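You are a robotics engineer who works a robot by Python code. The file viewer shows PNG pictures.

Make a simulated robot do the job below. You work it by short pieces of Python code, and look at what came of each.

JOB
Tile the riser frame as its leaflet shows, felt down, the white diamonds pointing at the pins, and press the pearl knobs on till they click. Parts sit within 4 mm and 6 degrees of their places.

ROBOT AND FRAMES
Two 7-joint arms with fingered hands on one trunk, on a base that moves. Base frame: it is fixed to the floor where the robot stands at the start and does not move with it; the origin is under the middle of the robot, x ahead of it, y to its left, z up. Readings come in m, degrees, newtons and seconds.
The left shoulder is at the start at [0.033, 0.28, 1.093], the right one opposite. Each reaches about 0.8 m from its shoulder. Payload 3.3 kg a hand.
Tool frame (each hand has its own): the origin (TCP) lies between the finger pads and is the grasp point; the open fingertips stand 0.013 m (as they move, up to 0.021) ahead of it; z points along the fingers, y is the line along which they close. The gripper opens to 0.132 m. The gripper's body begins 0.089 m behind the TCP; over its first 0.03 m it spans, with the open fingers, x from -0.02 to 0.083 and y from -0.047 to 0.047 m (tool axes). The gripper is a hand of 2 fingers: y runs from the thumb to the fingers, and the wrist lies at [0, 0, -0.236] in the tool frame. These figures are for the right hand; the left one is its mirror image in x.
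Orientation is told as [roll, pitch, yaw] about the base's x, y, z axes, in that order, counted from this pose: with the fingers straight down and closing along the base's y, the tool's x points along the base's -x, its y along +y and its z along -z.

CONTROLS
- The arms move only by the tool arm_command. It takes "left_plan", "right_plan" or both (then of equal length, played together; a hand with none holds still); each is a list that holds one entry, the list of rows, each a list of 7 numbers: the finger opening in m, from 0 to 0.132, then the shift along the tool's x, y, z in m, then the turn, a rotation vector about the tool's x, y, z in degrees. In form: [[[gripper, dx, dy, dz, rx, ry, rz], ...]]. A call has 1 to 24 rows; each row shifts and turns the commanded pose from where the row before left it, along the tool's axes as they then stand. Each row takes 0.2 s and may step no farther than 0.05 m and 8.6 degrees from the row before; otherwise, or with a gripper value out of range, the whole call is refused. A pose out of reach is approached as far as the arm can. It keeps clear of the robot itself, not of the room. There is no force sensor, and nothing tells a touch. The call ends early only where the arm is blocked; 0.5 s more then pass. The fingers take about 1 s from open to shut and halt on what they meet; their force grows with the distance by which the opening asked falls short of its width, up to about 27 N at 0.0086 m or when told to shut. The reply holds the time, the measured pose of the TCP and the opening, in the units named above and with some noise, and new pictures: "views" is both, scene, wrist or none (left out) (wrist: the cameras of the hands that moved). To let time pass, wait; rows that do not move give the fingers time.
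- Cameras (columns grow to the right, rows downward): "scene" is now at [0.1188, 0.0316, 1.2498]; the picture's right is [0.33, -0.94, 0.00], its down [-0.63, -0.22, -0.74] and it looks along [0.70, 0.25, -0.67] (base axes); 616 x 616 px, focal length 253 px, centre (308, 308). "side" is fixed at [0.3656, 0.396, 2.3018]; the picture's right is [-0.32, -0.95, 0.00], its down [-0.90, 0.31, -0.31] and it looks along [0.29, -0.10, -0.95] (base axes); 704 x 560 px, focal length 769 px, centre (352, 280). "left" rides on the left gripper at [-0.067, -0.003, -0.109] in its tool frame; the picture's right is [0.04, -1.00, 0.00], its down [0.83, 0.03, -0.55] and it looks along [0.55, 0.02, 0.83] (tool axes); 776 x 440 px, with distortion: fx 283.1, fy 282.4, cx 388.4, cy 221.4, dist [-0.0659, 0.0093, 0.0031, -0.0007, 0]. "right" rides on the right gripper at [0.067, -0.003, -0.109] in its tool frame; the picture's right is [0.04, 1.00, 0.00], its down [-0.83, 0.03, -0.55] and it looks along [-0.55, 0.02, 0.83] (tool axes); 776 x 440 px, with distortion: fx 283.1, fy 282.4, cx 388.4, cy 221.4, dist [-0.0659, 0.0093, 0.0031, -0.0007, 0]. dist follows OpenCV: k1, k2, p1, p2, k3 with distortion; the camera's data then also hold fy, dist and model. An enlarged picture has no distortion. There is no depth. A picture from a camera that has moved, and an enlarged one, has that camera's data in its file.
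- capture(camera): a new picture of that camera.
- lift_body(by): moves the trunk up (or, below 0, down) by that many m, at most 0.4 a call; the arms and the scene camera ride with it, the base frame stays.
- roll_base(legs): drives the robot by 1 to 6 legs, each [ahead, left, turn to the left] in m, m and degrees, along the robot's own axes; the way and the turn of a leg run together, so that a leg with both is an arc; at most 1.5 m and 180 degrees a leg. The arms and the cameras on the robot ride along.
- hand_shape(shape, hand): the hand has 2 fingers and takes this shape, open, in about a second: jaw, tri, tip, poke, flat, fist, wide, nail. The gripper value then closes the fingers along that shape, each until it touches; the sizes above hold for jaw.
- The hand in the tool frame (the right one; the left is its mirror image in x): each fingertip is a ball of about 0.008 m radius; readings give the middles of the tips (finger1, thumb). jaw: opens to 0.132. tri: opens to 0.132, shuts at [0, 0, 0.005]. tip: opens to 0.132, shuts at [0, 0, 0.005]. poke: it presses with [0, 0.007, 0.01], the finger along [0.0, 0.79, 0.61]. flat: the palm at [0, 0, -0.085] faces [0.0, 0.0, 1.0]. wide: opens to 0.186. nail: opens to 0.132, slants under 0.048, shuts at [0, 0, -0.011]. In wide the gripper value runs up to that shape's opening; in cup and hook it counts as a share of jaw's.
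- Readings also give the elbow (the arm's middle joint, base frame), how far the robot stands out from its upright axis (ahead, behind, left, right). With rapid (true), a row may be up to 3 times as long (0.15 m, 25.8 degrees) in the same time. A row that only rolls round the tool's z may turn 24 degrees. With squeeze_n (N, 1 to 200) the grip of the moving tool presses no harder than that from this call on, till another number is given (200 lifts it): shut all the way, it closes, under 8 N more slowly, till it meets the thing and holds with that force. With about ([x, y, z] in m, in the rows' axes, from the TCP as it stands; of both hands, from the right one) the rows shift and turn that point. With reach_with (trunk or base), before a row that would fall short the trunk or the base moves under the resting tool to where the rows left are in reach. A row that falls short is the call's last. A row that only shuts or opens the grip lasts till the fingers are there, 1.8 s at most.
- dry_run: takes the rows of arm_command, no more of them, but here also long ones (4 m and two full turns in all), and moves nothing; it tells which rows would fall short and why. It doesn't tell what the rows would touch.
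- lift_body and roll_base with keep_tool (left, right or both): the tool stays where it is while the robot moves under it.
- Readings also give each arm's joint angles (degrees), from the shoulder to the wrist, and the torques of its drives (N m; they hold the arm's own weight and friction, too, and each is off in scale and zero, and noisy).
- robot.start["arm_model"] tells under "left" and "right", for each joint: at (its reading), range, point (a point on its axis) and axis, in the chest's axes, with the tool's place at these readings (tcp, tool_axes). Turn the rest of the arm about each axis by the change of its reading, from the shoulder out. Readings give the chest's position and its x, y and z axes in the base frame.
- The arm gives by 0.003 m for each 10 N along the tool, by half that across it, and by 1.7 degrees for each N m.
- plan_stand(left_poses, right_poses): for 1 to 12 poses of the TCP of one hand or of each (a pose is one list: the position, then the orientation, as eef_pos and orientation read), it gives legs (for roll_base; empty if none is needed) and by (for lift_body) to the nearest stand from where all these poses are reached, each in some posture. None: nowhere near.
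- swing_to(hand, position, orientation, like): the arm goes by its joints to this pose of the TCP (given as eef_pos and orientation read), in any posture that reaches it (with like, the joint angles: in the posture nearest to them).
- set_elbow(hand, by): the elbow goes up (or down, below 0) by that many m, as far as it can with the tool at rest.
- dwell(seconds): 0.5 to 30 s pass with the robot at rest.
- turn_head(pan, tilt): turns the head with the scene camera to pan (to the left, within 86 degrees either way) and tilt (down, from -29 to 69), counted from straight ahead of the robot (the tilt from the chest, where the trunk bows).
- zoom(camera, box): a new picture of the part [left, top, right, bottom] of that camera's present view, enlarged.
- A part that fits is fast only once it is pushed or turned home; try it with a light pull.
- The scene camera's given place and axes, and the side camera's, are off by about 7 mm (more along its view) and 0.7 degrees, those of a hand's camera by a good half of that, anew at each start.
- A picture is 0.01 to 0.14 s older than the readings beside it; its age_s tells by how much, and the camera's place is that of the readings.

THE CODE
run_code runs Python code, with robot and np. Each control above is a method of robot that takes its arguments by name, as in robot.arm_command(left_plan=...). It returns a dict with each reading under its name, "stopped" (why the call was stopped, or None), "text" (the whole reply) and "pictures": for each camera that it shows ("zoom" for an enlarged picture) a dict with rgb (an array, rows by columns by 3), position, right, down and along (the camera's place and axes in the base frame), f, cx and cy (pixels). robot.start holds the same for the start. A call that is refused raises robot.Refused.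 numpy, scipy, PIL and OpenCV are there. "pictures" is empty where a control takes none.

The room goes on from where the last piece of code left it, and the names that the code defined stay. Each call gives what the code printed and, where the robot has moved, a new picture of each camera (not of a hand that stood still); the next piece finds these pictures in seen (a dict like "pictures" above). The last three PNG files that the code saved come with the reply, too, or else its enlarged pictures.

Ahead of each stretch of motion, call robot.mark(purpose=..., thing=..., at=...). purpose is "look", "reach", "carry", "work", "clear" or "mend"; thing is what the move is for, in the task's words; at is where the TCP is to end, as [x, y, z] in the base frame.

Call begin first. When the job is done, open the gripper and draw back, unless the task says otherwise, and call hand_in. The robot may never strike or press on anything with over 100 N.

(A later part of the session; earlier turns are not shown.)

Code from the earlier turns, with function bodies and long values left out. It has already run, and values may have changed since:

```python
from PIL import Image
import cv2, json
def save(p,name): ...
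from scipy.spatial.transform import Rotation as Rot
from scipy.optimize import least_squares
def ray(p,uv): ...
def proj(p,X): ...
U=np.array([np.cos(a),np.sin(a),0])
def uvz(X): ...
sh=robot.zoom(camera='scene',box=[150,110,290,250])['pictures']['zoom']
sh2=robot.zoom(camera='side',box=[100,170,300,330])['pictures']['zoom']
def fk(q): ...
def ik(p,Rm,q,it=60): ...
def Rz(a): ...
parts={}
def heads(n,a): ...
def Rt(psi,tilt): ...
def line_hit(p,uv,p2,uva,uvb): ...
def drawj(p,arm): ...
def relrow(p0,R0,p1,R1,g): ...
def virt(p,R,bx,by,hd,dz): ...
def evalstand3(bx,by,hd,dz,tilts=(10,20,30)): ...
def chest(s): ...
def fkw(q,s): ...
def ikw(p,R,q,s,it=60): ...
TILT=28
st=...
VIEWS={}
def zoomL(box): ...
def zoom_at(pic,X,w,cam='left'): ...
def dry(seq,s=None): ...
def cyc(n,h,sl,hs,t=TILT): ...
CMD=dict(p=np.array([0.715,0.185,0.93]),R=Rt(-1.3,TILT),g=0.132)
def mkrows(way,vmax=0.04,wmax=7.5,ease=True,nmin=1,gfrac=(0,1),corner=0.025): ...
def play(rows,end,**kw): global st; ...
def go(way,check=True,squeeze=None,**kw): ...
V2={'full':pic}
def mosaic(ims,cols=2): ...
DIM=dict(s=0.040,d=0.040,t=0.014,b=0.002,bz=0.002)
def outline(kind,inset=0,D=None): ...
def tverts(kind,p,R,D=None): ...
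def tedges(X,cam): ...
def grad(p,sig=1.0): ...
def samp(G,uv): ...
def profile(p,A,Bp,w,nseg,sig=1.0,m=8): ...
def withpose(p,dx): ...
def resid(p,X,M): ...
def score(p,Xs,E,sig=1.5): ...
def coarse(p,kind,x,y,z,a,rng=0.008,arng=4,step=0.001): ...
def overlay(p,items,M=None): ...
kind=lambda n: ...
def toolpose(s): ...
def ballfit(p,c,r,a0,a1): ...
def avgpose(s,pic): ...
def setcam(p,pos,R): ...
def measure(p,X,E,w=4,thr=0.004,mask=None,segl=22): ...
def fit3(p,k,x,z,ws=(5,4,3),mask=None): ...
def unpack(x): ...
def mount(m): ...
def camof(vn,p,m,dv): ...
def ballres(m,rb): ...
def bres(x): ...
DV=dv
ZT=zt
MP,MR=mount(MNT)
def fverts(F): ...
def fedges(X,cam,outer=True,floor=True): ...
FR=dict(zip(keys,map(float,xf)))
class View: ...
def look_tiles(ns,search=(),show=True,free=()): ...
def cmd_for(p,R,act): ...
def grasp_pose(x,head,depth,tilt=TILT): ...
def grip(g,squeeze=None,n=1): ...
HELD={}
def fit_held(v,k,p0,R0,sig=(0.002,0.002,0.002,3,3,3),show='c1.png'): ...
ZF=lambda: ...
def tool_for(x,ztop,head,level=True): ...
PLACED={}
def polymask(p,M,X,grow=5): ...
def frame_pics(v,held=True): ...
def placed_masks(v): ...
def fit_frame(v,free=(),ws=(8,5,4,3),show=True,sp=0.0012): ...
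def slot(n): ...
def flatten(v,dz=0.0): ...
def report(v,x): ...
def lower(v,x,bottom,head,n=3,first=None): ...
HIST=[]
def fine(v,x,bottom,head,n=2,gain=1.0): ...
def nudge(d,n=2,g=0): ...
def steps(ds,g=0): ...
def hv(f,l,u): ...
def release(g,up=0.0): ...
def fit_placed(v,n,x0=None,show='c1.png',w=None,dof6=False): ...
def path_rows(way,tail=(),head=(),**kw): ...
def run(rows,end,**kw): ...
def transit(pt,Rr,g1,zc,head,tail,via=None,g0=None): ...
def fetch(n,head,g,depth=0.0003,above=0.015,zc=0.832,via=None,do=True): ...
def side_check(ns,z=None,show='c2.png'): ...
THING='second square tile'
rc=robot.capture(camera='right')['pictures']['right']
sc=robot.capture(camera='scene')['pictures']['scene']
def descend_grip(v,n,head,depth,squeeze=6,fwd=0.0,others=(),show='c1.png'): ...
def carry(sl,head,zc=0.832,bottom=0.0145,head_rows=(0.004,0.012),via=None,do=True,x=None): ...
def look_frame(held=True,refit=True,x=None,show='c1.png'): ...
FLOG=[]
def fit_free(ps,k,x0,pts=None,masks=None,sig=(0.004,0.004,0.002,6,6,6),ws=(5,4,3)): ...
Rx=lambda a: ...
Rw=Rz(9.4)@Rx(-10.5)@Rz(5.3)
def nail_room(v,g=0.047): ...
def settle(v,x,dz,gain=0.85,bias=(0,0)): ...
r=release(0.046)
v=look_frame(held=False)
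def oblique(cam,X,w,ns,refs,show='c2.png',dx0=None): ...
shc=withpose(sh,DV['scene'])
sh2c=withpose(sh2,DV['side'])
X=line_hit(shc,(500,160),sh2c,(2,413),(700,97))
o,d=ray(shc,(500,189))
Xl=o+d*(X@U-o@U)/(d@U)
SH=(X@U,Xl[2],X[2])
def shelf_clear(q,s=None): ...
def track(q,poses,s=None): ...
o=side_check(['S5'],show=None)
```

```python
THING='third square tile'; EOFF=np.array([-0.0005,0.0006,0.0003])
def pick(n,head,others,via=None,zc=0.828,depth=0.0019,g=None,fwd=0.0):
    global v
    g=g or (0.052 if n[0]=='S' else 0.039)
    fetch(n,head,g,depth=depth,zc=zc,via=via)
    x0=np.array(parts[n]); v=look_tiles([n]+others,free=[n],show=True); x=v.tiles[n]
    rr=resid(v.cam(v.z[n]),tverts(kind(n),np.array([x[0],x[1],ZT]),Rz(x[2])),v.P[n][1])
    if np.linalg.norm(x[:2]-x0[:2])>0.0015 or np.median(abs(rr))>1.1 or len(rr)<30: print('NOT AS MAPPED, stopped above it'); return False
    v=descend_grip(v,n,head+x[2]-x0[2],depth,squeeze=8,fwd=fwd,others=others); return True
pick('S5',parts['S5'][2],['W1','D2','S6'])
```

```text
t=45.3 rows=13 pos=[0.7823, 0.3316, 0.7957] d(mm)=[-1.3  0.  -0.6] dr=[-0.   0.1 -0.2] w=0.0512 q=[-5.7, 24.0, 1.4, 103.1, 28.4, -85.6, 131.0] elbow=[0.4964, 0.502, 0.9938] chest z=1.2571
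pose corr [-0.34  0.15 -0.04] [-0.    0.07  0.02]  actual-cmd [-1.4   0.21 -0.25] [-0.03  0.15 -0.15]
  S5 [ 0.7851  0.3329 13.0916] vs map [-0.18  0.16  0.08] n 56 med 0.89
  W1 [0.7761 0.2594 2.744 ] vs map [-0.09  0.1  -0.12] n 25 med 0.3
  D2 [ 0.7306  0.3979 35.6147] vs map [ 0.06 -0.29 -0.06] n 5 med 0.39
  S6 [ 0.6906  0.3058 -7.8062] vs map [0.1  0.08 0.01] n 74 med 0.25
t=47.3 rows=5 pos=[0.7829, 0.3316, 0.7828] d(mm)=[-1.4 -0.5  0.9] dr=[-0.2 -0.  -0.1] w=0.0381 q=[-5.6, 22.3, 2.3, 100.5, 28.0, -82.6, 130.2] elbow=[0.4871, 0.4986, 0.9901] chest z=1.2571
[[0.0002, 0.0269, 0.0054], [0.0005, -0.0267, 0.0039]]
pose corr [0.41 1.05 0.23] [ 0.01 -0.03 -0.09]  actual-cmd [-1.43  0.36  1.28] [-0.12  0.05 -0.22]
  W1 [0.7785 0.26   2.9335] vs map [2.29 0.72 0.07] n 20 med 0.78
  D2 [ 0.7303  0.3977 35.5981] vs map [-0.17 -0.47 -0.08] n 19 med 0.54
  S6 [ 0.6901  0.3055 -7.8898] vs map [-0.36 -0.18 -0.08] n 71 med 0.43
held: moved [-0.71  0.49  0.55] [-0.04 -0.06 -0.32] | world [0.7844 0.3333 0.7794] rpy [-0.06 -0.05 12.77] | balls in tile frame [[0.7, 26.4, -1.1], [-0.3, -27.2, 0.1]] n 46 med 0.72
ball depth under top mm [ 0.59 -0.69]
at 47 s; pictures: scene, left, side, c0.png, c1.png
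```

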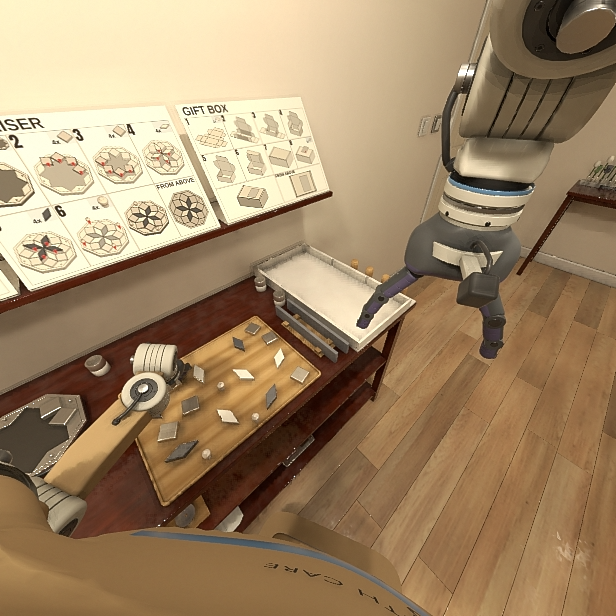

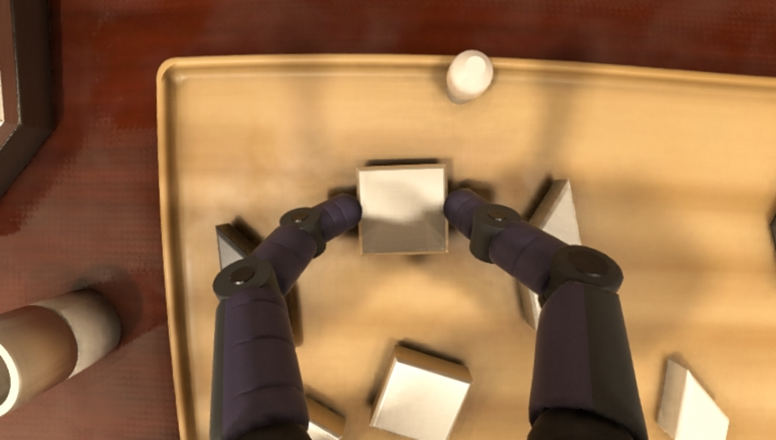

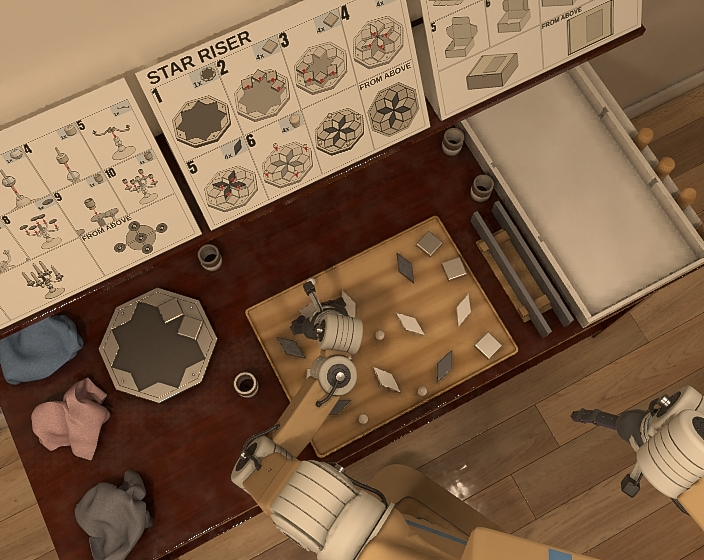

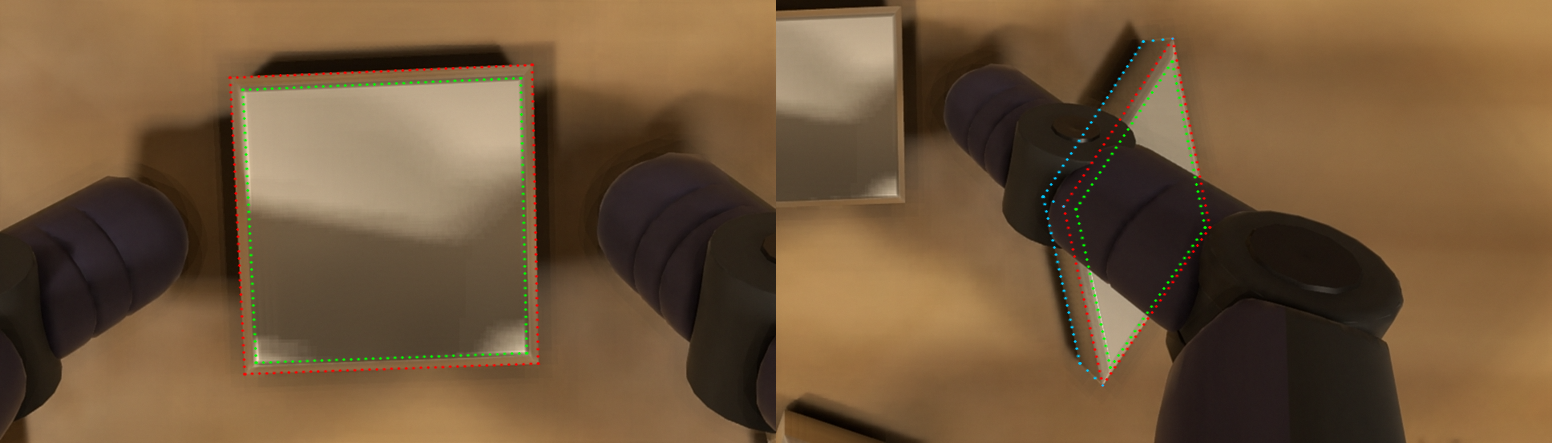

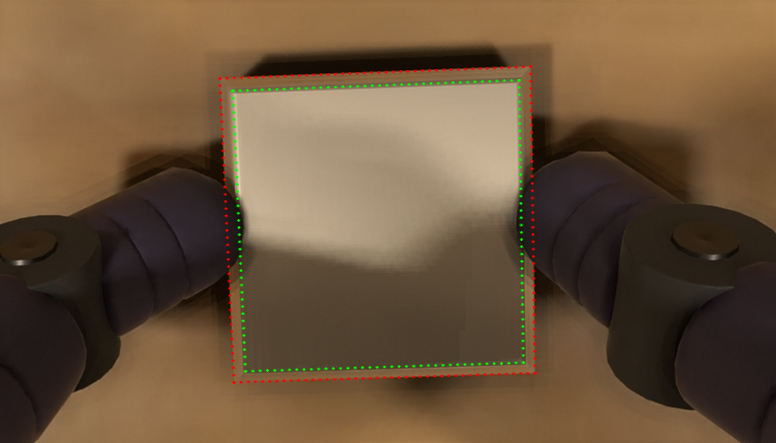

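```python
pw=v.p+v.R@HELD['p']; parts['S5']=[pw[0],pw[1],Rot.from_matrix(v.R@HELD['R']).as_euler('xyz',degrees=True)[2]]
robot.mark(purpose='mend',thing=THING,at=list(map(float,CMD['p'])))
r=grip(0.046); print(r['left_fingertips'])
v=look_tiles(['S5','S6','W2','D2'],free=['S5'],show=False); print('TCP over top',(v.p[2]-ZT)*1e3)
```

```text
t=48.5 rows=1 pos=[0.7829, 0.3316, 0.7829] d(mm)=[-1.4 -0.5  1. ] dr=[-0.2 -0.  -0.1] w=0.0453 q=[-5.6, 22.3, 2.3, 100.5, 28.0, -82.6, 130.2] elbow=[0.4873, 0.4963, 0.9872] chest z=1.2571
[[0.0002, 0.0302, 0.005], [0.0006, -0.0311, 0.0037]]
pose corr [ 0.61  1.21 -0.02] [-0.03  0.04 -0.  ]  actual-cmd [-1.22  0.51  1.13] [-0.16  0.12 -0.14]
  S5 [ 0.7846  0.3336 12.8113] vs map [0.2  0.23 0.04] n 56 med 0.88
  S6 [ 0.6905  0.3056 -7.8534] vs map [ 0.05 -0.05 -0.04] n 71 med 0.5
  W2 [ 0.7005  0.1512 32.5372] vs map [-0.05  0.21  0.11] n 43 med 0.47
  D2 [ 0.7304  0.3977 35.6186] vs map [-0.11 -0.49 -0.06] n 10 med 0.59
TCP over top 4.164257630924761
at 49 s; pictures: scene, left, side, 338_zoom.png, 339_zoom.png, 340_zoom.png
```

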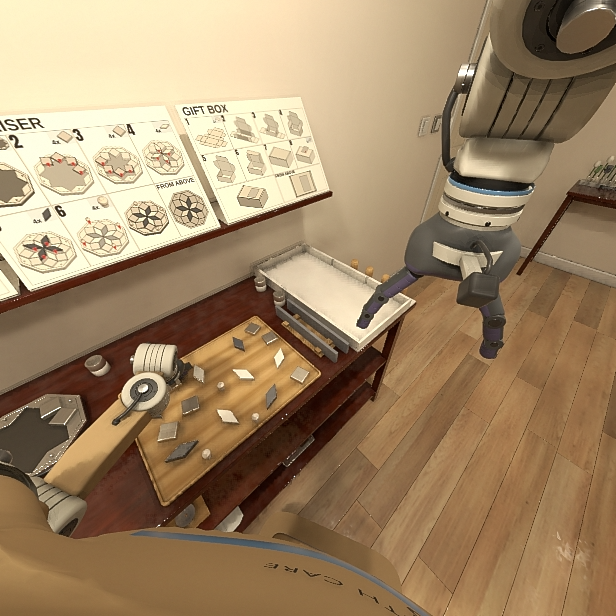

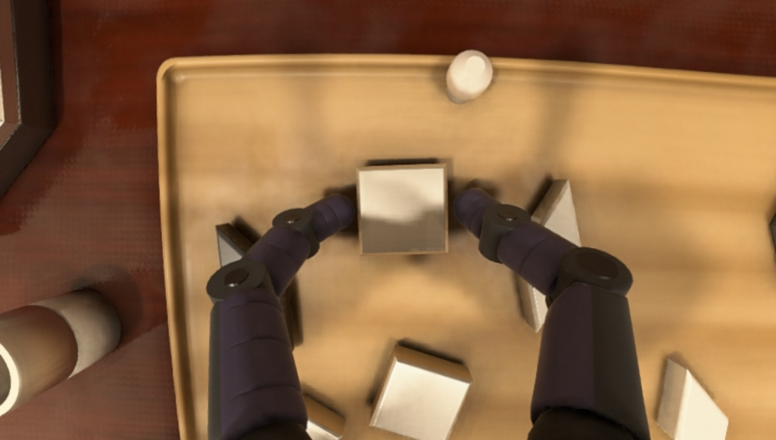

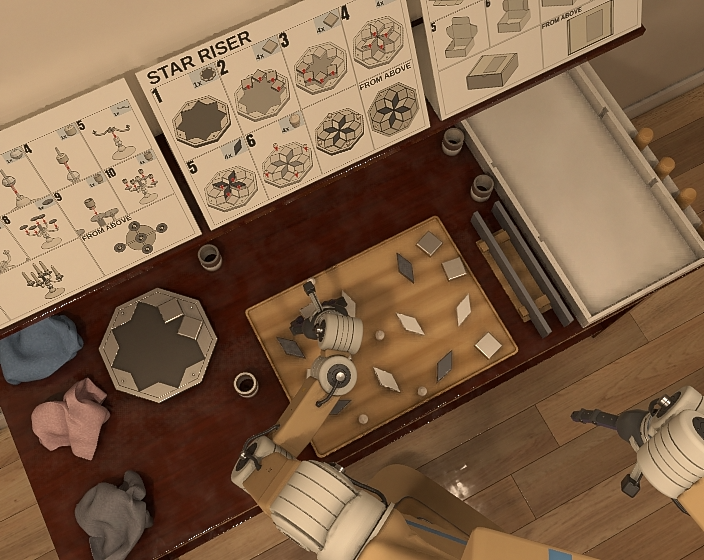

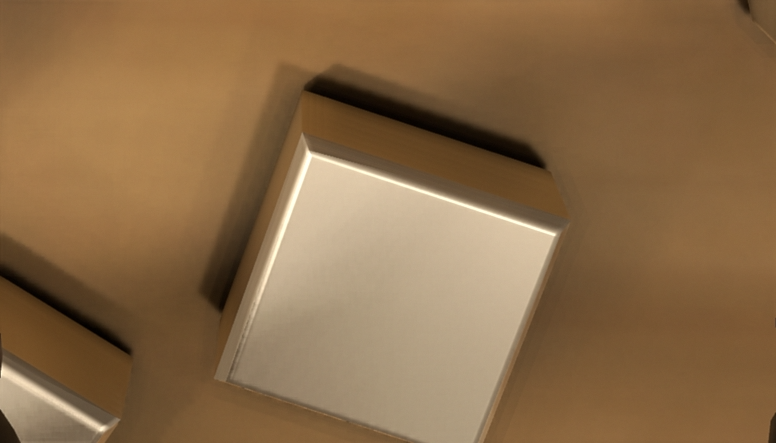

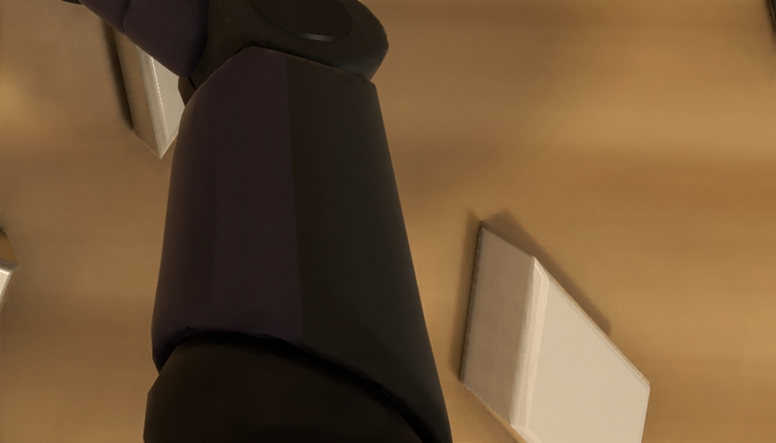

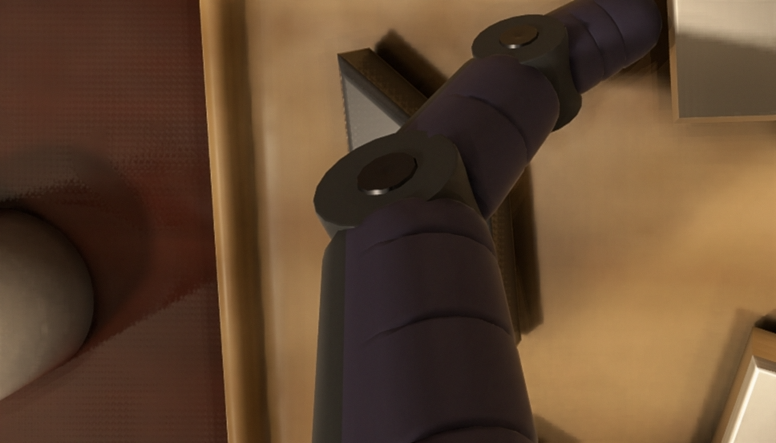

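```python
def tips_seen(pic,tips,verbose=True):
    """middles of the fingertips in the tool frame (x=0), from their outlines"""
    out=[]; c=setcam(pic,MP,MR)
    for fi,(a0,a1),rb_ in ((0,(-110,-25),0.0081),(1,(205,290),0.0089)):
        t=np.array(tips[fi],float); t[0]=0; y=t[1:].copy()
        for w in (9,5,3):
            X=np.r_[0,y]; u=proj(c,X)[0]; r_=rb_*c['f']/np.linalg.norm(X-MP)*1.03
            an=np.radians(np.r_[np.linspace(a0,a1,22),np.linspace(25,55,8) if fi==0 else np.linspace(130,160,8)]); n=np.c_[np.cos(an),np.sin(an)]; offs=np.arange(-w,w+.01,0.5)
            g=np.einsum('nmck,nk->nm',samp(grad(pic),u+(r_+offs)[None,:,None]*n[:,None]),n); pts=u+(r_+offs[g.argmax(1)])[:,None]*n
            ry=np.array([ray(c,q)[1] for q in pts])
            y=least_squares(lambda y:(np.linalg.norm(np.cross(ry,np.r_[0,y]-MP),axis=1)-rb_)/0.0002,y,x_scale=1e-3,loss='soft_l1').x
        out.append(y)
    if verbose: print('tips seen (y,z) mm',(np.array(out)*1e3).round(2).tolist(),'read',(np.array(tips)[:,1:]*1e3).round(1).tolist())
    return np.array(out)
tips_seen(V2['f'],VIEWS['v2'][0]['left_fingertips'])
for h in HIST: tips_seen(h[0].z['held'],h[0].st['left_fingertips'])
tips_seen(v.z['S5'],st['left_fingertips'])
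pz=zoom_at(rc,v.p,130,'right'); save(pz,'c1.png'); save(zoom_at(sc,v.p,60,'scene'),'c2.png')
```

```text
tips seen (y,z) mm [[34.91, 5.23], [-36.74, 4.55]] read [[34.9, 4.8], [-36.5, 5.6]]
tips seen (y,z) mm [[27.45, 5.08], [-26.46, 4.03]] read [[27.6, 4.3], [-26.2, 4.5]]
tips seen (y,z) mm [[30.21, 7.33], [-31.8, 3.69]] read [[30.2, 5.0], [-31.1, 3.7]]
at 49 s; pictures: c1.png, c2.png
```

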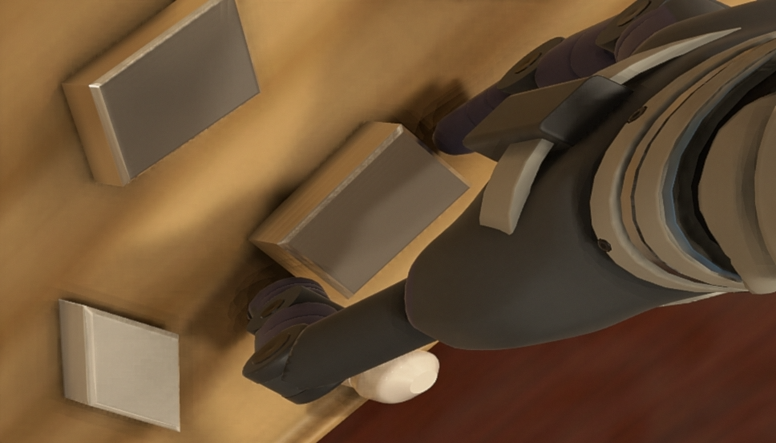

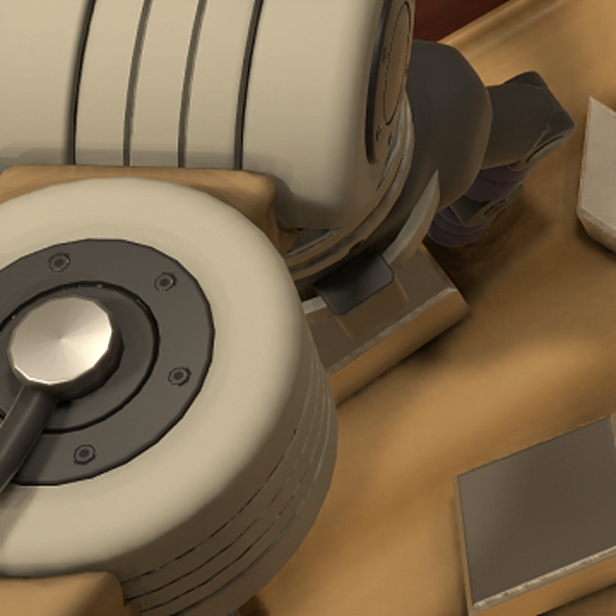

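```python
r=steps([[0,0,-1.5],[0,0,0]],g=0.046); print(r['left_fingertips'])
v=look_tiles(['S5','S6','W2'],free=['S5'],show=True); print('TCP over top',(v.p[2]-ZT)*1e3); tips_seen(v.z['S5'],st['left_fingertips'])
```

```text
t=49.0 rows=2 pos=[0.7838, 0.3323, 0.781] d(mm)=[-0.5  0.2  0.6] dr=[-0.2 -0.  -0.1] w=0.0459 q=[-5.6, 22.0, 2.5, 100.0, 27.8, -82.1, 130.1] elbow=[0.4903, 0.4947, 0.9889] chest z=1.2571
[[0.0, 0.0316, 0.0056], [0.0006, -0.0311, 0.0037]]
pose corr [-0.03  0.41 -0.86] [-0.03  0.05 -0.01]  actual-cmd [-0.73  0.65  0.68] [-0.12  0.09 -0.14]
  S5 [ 0.7846  0.3333 12.8615] vs map [ 0.17 -0.02  0.09] n 56 med 0.92
  S6 [ 0.6905  0.3054 -7.8131] vs map [ 0.05 -0.3  -0.  ] n 66 med 0.44
  W2 [ 0.7005  0.1512 32.4694] vs map [-0.05  0.14  0.04] n 41 med 0.42
TCP over top 2.2206829747734025
tips seen (y,z) mm [[30.68, 7.45], [-31.87, 3.74]] read [[31.6, 5.6], [-31.1, 3.7]]
at 49 s; pictures: scene, side, c0.png
```

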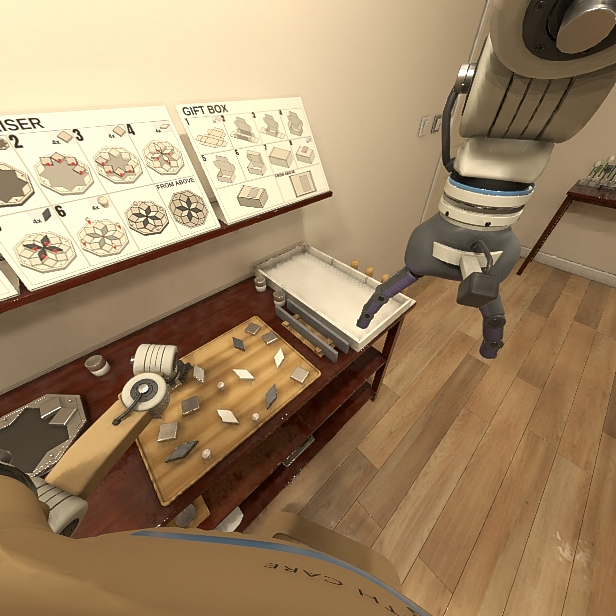

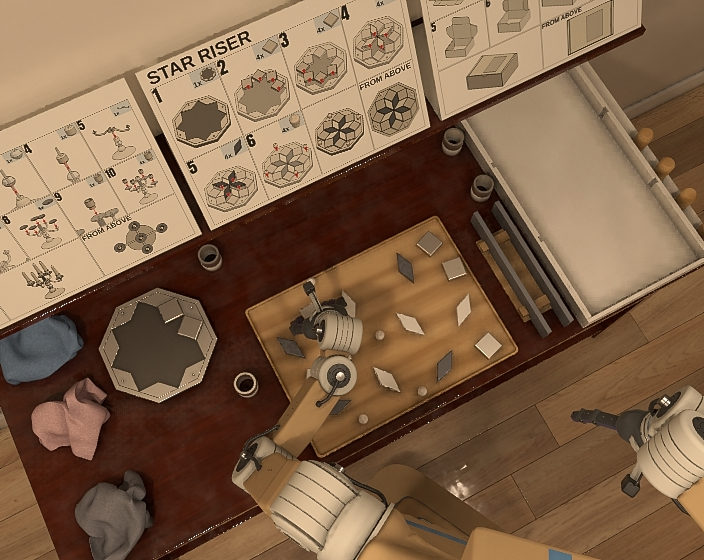

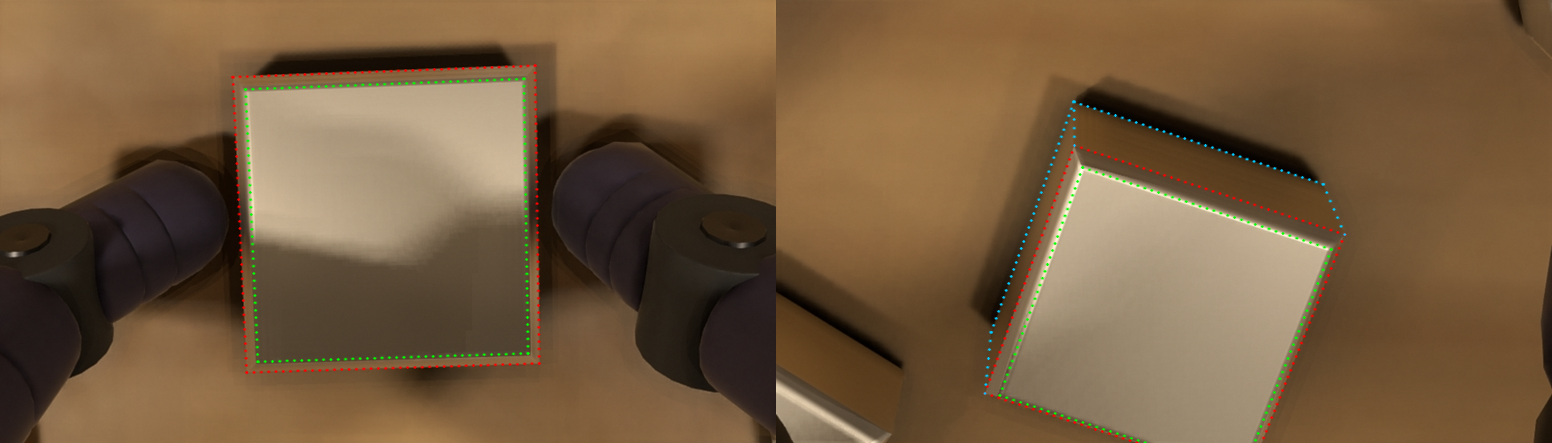

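```python
def close_on(v,n,others,squeeze=8):
    x=v.tiles[n]; r=grip(0,squeeze); print(r['left_fingertips'])
    v2=look_tiles(list(others),show=False) if len(others) else View()
    fit_held(v2,kind(n),v2.R.T@(np.array([x[0],x[1],ZT])-v2.p),v2.R.T@Rz(x[2]),sig=(0.002,0.002,0.0004,0.5,0.5,3),show='c1.png')
    pw=v2.p+v2.R@HELD['p']; flatten(v2,ZT-pw[2]); print('TCP over top',round((v2.p[2]-ZT)*1e3,2)); parts.pop(n); return v2
v=close_on(v,'S5',['S6','W2'])
if v.p[2]-ZT<0.0033:
    r=carry('s0',54,zc=0.826); print(shelf_clear(np.array(st['left_joint angles'])))
    v=look_frame(x=slot('s0')); print('TCP over rim',(v.p[2]-FR['zr'])*1e3)
```

```text
t=49.9 rows=1 pos=[0.7837, 0.3324, 0.7809] d(mm)=[-0.6  0.3  0.5] dr=[-0.2 -0.  -0.1] w=0.0389 q=[-5.6, 22.0, 2.5, 100.1, 27.8, -82.1, 130.1] elbow=[0.4903, 0.4947, 0.9889] chest z=1.2571
[[0.0001, 0.0255, 0.0052], [-0.0002, -0.0265, 0.0044]]
pose corr [ 0.15  0.53 -0.28] [-0.01 -0.02 -0.01]  actual-cmd [-0.67  0.87  1.16] [-0.09  0.03 -0.14]
  S6 [ 0.6905  0.3055 -7.8037] vs map [-0.03 -0.15  0.01] n 66 med 0.53
  W2 [ 0.7006  0.151  32.4691] vs map [-0.01  0.03  0.04] n 42 med 0.45
held: moved [0.09 0.09 0.79] [-0.04 -0.1   0.09] | world [0.7847 0.3334 0.7796] rpy [-0.06 -0.09 12.95] | balls in tile frame [[1.3, 25.3, -2.7], [1.1, -26.7, -1.9]] n 44 med 0.72
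TCP over top 2.7
t=53.1 rows=14 pos=[0.8917, 0.6596, 0.8068] d(mm)=[ 0.5 -0.5  0.5] dr=[0.1 0.2 0.1] w=0.0376 q=[4.6, 33.6, 54.3, 61.9, 19.4, -72.8, 120.7] elbow=[0.5641, 0.5114, 1.0298] chest z=1.2582
[0.073 0.035]
frame: pose corr [-1.02  1.18 -0.04] [-0.02  0.02 -0.02]  actual-cmd [-0.3   1.1   1.44] [0.   0.19 0.07] n 121 med 0.36
held: moved [ 0.63  0.15 -2.01] [ 0.25 -0.24 -0.1 ] | world [0.892  0.6623 0.803 ] rpy [ 0.11 -0.23 54.34] | balls in tile frame [[0.8, 25.8, 0.0], [0.7, -26.2, 0.9]] n 44 med 1.05
tile-slot mm [0.82 0.65] in hand axes (fwd,left) [ 1.01 -0.28] yaw -0.03 bottom over floor 15.64
TCP over rim 26.02070841937243
at 53 s; pictures: scene, left, side, c1.png
```

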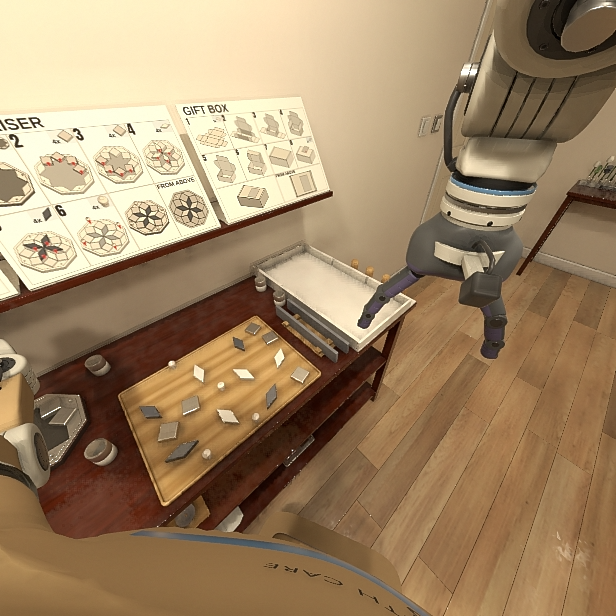

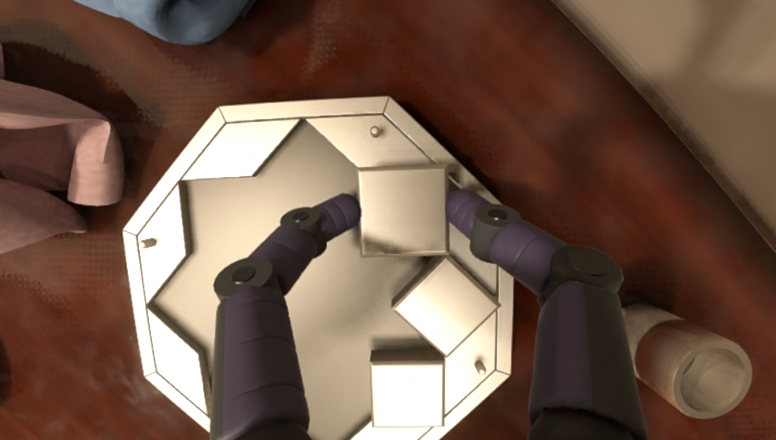

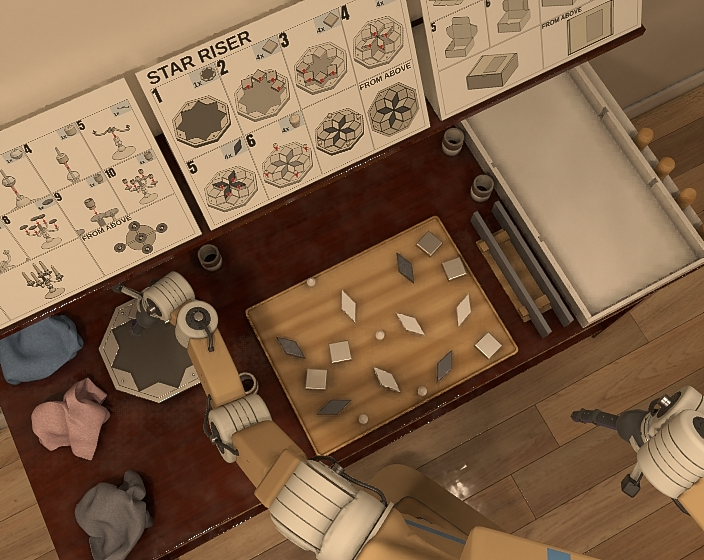

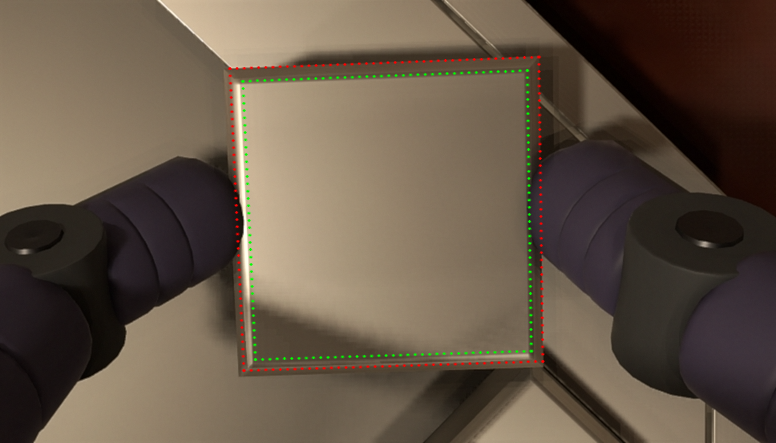

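```python
DIM['s']=0.04142
def inl(p,X,mk,types='ts'):
    E=[e for e in tedges(X,p['position']) if e[2] in types]; M=measure(p,X,E,2,mask=mk)
    if not len(M): return 0
    r=resid(p,X,M)/M[:,4]; return float(np.sum(np.exp(-0.5*(r/0.9)**2)*np.where(M[:,0]>=4,1.0,0.6)*np.sqrt(np.minimum(1,M[:,4]*np.where(M[:,0]>=4,1,2)))))
def fit_held(v,k,p0,R0,sig=(0.002,0.002,0.0005,1,1,3),show='c1.png',rg=0.002):
    X0=v.p+v.R@p0
    if 'held' not in v.z: v.zoom('held',X0,225 if k=='S' else 300)
    p=v.cam(v.z['held']); mk=v.mask(v.z['held'])
    def model(x): return tverts(k,X0+x[:3],Rot.from_rotvec(np.radians(x[3:])).as_matrix()@v.R@R0)
    g=np.arange(-rg,rg+1e-9,0.00025); C=np.array([[i,j,0,0,0,a] for a in (-2,-1,0,1,2) for i in g for j in g])
    base={a:model(np.r_[0,0,0,0,0,a]) for a in set(C[:,5])}
    S=score(p,np.array([base[c[5]]+c[:3] for c in C]),tedges(model(np.zeros(6)),p['position']),1.2); starts=[np.zeros(6)]
    for i in np.argsort(-S)[:200]:
        if len(starts)<5 and all(np.linalg.norm((C[i]-s)[[0,1,5]]*[1,1,0.0004])>0.0006 for s in starts): starts.append(C[i])
    best=None
    for x in starts:
        for w in (3,3,2):
            X=model(x); E=tedges(X,p['position']); M=measure(p,X,E,w,mask=mk)
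            x=least_squares(lambda x:np.r_[0.6*resid(p,model(x),M),x/np.array(sig)],x,x_scale=[1e-3]*3+[1]*3,loss='soft_l1').x
        sc_=inl(p,model(x),mk)-0.5*(x[2]/0.0007)**2
        if best is None or sc_>best[0]: best=(sc_,x,M,E)
    sc_,x,M,E=best
    pw=X0+x[:3]; Rw=Rot.from_rotvec(np.radians(x[3:])).as_matrix()@v.R@R0
    HELD.update(k=k,p=v.R.T@(pw-v.p),R=v.R.T@Rw); rr=resid(p,model(x),M)
    print('held: moved',(x[:3]*1e3).round(2),x[3:].round(2),'| in tool',(HELD['p']*1e3).round(2),'| score',round(sc_,1),'n',len(rr),'med',np.median(abs(rr)).round(2))
    v.held=(pw,Rw); v.heldim=overlay(p,[(model(x),E)])
    if show: Image.fromarray(v.heldim).save(show)
    return pw,Rw
def look_frame(held=True,refit=True,x=None,show='c1.png'):
    v=View(); frame_pics(v,held); placed_masks(v); fit_frame(v)
    if held and refit:
        z0=(v.p+v.R@HELD['p'])[2]
        fit_held(v,HELD['k'],HELD['p'],HELD['R'],show=show); flatten(v,z0-(v.p+v.R@HELD['p'])[2])
    if x is not None: report(v,x)
    print('TCP over rim',round((v.p[2]-FR['zr'])*1e3,2),'over tiles',round((v.p[2]-ZF()-DIM['t'])*1e3,2))
    FLOG.append((v.cmd,v.p.copy(),v.R.copy(),np.array(st['left_joint angles']),st['t']))
    return v
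HELD['p']=HELD['p']-v.R.T@[0.0006,0.00015,0]; z0=(v.p+v.R@HELD['p'])[2]
fit_held(v,'S',HELD['p'],HELD['R']); flatten(v,z0-(v.p+v.R@HELD['p'])[2]); report(v,slot('s0'))
```

```text
held: moved [ 1.09  1.66 -0.21] [ 0.23 -0.13  0.02] | in tool [-1.36  0.22  4.01] | score 25.3 n 39 med 0.19
tile-slot mm [1.3  2.16] in hand axes (fwd,left) [2.52 0.2 ] yaw -0.02 bottom over floor 15.64
at 53 s; pictures: c1.png
```

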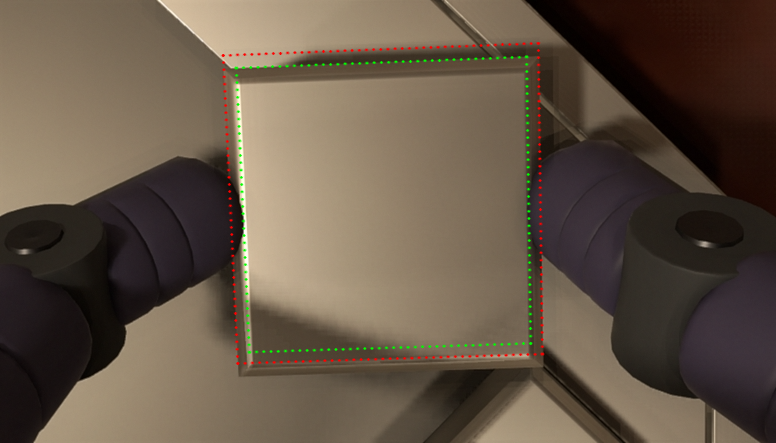

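```python
import matplotlib; matplotlib.use('Agg'); import matplotlib.pyplot as plt
def side_profiles(p,k,pw,Rw,mk=None,rng=(-0.0045,0.003)):
    """brightness across each side, against the distance out from the shoulder line (rays met at shoulder height)"""
    o=outline(k); offs=np.arange(rng[0],rng[1],0.00005); out=[]
    im=np.log(p['rgb'].astype(np.float32)+25)
    for i in range(4):
        a,b=o[i],o[(i+1)%4]; d=(b-a)/np.linalg.norm(b-a); n=np.array([d[1],-d[0]]); row=[]
        for t0,t1 in ((0.1,0.28),(0.72,0.9)):
            t=np.linspace(t0,t1,20); P=a+t[:,None,None]*(b-a)+offs[None,:,None]*n; P=np.concatenate([P,np.full(P.shape[:2]+(1,),-DIM['bz'])],-1)
            uv=proj(p,P.reshape(-1,3)@Rw.T+pw).reshape(20,-1,2).astype(np.float32)-0.5
            row.append(cv2.remap(im,uv,None,cv2.INTER_CUBIC).mean(0))
        out.append(row)
    return offs,np.array(out)
pw,Rw=v.held; pw=pw-Rw@np.array([0,0,0])-hv(1.9,0,0)*1e-3
fig,ax=plt.subplots(3,4,figsize=(16,10))
h=HIST[0][0]
for j,(vv,pp,RR_,key) in enumerate([(v,pw,Rw,'held'),(h,*h.held,'held')]):
    offs,pr=side_profiles(vv.cam(vv.z[key]),'S',pp,RR_)
    for i in range(4):
        for s_ in range(2): ax[j,i].plot(offs*1e3,pr[i,s_].mean(-1))
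        ax[j,i].grid(); ax[j,i].axvline(0,c='r')
for i,(cx,cy) in enumerate([(232,75),(535,65),(245,368),(537,358)]):
    ax[2,i].imshow(np.clip(v.z['held']['rgb'][cy-30:cy+30,cx-30:cx+30]*1.5,0,255).astype(np.uint8),extent=(cx-30,cx+30,cy+30,cy-30))
plt.tight_layout(); plt.savefig('c0.png',dpi=85); plt.close()
```

```text
Traceback (most recent call last):
  File "code63", line 2, in <module>
    import matplotlib; matplotlib.use('Agg'); import matplotlib.pyplot as plt
    ^^^^^^^^^^^^^^^^^
ModuleNotFoundError: No module named 'matplotlib'
at 53 s; pictures: none, as the robot has not moved
```

```python
def rectify(p,pw,Rw,half=0.025,res=0.00005,z=None,hy=None):
    hy=hy or half; gx=np.arange(half,-half,-res); gy=np.arange(hy,-hy,-res)
    P=np.stack(np.broadcast_arrays(gx[:,None],gy[None,:],-DIM['bz'] if z is None else z),-1)
    uv=proj(p,P.reshape(-1,3)@Rw.T+pw).reshape(len(gx),len(gy),2).astype(np.float32)-0.5
    return cv2.remap(p['rgb'],uv,None,cv2.INTER_CUBIC)
pw,Rw=v.held; pw=pw-hv(1.9,0,0)*1e-3; h=HIST[0][0]; ims=[]
for vv,pp,RR_ in [(v,pw,Rw),(h,*h.held)]:
    im=np.clip(rectify(vv.cam(vv.z['held']),pp,RR_,res=0.0000625)*1.3,0,255).astype(np.uint8)
    for mm in range(17,24):
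        for sg in (-1,1):
            c=int(400+sg*mm*16)
            for a,b in ((150,165),(635,650)): im[c,a:b]=(0,255,0) if mm!=21 else (255,0,0); im[a:b,c]=(0,255,0) if mm!=21 else (255,0,0)
    ims.append(im)
Image.fromarray(mosaic(ims)).save('c0.png')
```

```text
at 53 s; pictures: c0.png
```

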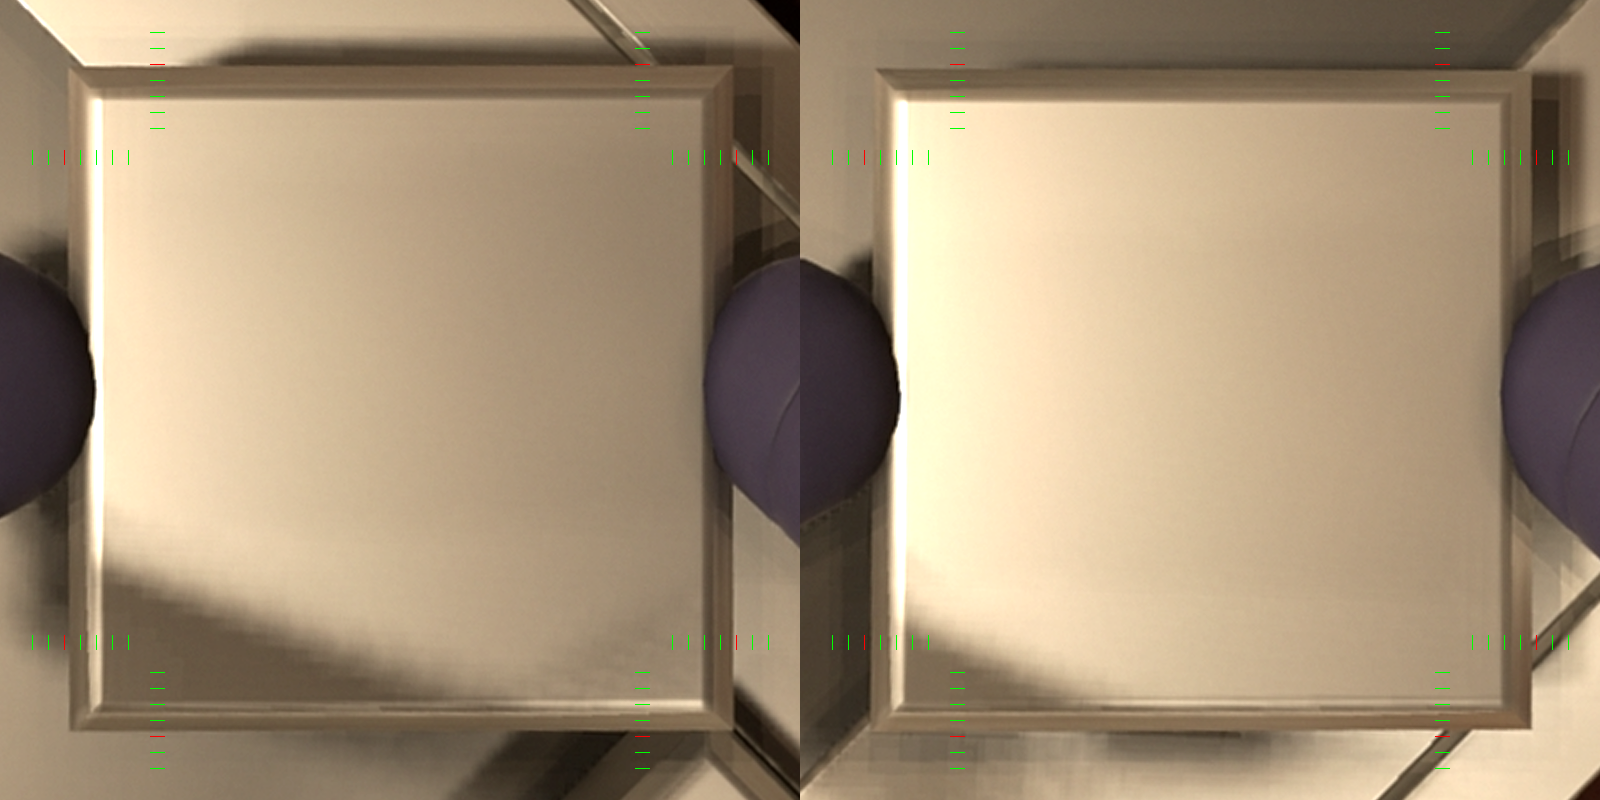

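```python
DIM.update(b=0.0021,bz=0.0018)
def tick(im,k,res):
    c0=np.array([im.shape[1]/2,im.shape[0]/2]); o=outline(k)
    for i in range(4):
        a,b=o[i],o[(i+1)%4]
        for t0,t1 in ((0.02,0.07),(0.2,0.25),(0.75,0.8),(0.93,0.98)):
            P=[c0-(a+t*(b-a))[::-1]/res for t in (t0,t1)]; cv2.line(im,tuple(int(q*16) for q in P[0]),tuple(int(q*16) for q in P[1]),(0,255,0),1,cv2.LINE_AA,4)
    return im
def rect_img(p,k,pw,Rw,res=0.0001):
    im=rectify(p,pw,Rw,half=0.027 if k=='S' else 0.043,hy=0.027 if k=='S' else 0.023,res=res)
    im=np.clip(im*(150/max(60,np.percentile(im,70))),0,255).astype(np.uint8); return tick(im,k,res)
def fit_held(v,k,p0,R0,sig=(0.0005,0.0005,0.0004,0.7,0.7,1),show='c1.png',rg=0):
    X0=v.p+v.R@p0
    if 'held' not in v.z: v.zoom('held',X0,225 if k=='S' else 300)
    p=v.cam(v.z['held']); mk=v.mask(v.z['held'])
    def model(x): return tverts(k,X0+x[:3],Rot.from_rotvec(np.radians(x[3:])).as_matrix()@v.R@R0)
    x=np.zeros(6)
    if rg:
        g=np.arange(-rg,rg+1e-9,0.00025); C=np.array([[i,j,0,0,0,a] for a in (-2,-1,0,1,2) for i in g for j in g]); base={a:model(np.r_[0,0,0,0,0,a]) for a in set(C[:,5])}
        x=C[np.argmax(score(p,np.array([base[c[5]]+c[:3] for c in C]),tedges(model(x),p['position']),1.5))]
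    for w in (4,3,3):
        X=model(x); E=tedges(X,p['position']); M=measure(p,X,E,w,mask=mk); M[M[:,0]<4,4]*=0.5
        x=least_squares(lambda x:np.r_[0.6*resid(p,model(x),M),x/np.array(sig)],x,x_scale=[1e-3]*3+[1]*3,loss='soft_l1').x
    pw=X0+x[:3]; Rw=Rot.from_rotvec(np.radians(x[3:])).as_matrix()@v.R@R0
    HELD.update(k=k,p=v.R.T@(pw-v.p),R=v.R.T@Rw); rr=resid(p,model(x),M)
    print('held: moved',(x[:3]*1e3).round(2),x[3:].round(2),'| in tool',(HELD['p']*1e3).round(2),'n',len(rr),'med',np.median(abs(rr)).round(2))
    v.held=(pw,Rw); v.heldim=rect_img(p,k,pw,Rw)
    if show: Image.fromarray(v.heldim).save(show)
    return pw,Rw
HELD['p']=HELD['p']-v.R.T@hv(1.8,0,0)*1e-3; z0=(v.p+v.R@HELD['p'])[2]
fit_held(v,'S',HELD['p'],HELD['R']); flatten(v,z0-(v.p+v.R@HELD['p'])[2]); report(v,slot('s0'))
r=settle(v,slot('s0'),FR['zr']+0.0158-v.p[2],gain=0.8)
v=look_frame(x=slot('s0'))
```

```text
held: moved [0.07 0.04 0.25] [-0.03 -0.   -0.  ] | in tool [-0.04  0.19  2.8 ] n 44 med 0.19
tile-slot mm [0.32 0.74] in hand axes (fwd,left) [0.79 0.17] yaw -0.02 bottom over floor 15.64
ask [-0.25 -0.59] -10.22 0
t=53.9 rows=3 pos=[0.892, 0.6592, 0.7966] d(mm)=[ 1.  -0.3  0.5] dr=[0.1 0.1 0.1] w=0.0376 q=[5.3, 33.3, 54.5, 59.6, 19.1, -70.4, 120.8] elbow=[0.5651, 0.5094, 1.0277] chest z=1.2582
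frame: pose corr [0.   0.69 0.01] [-0.06 -0.   -0.02]  actual-cmd [0.01 1.16 0.97] [-0.01  0.19  0.02] n 104 med 0.35
held: moved [-0.   -0.03  0.25] [ 0.06  0.02 -0.25] | in tool [-0.02  0.17  2.79] n 44 med 0.22
tile-slot mm [0.37 0.18] in hand axes (fwd,left) [ 0.36 -0.2 ] yaw -0.32 bottom over floor 4.94
TCP over rim 15.33 over tiles 7.65
at 54 s; pictures: scene, left, side, c1.png
```

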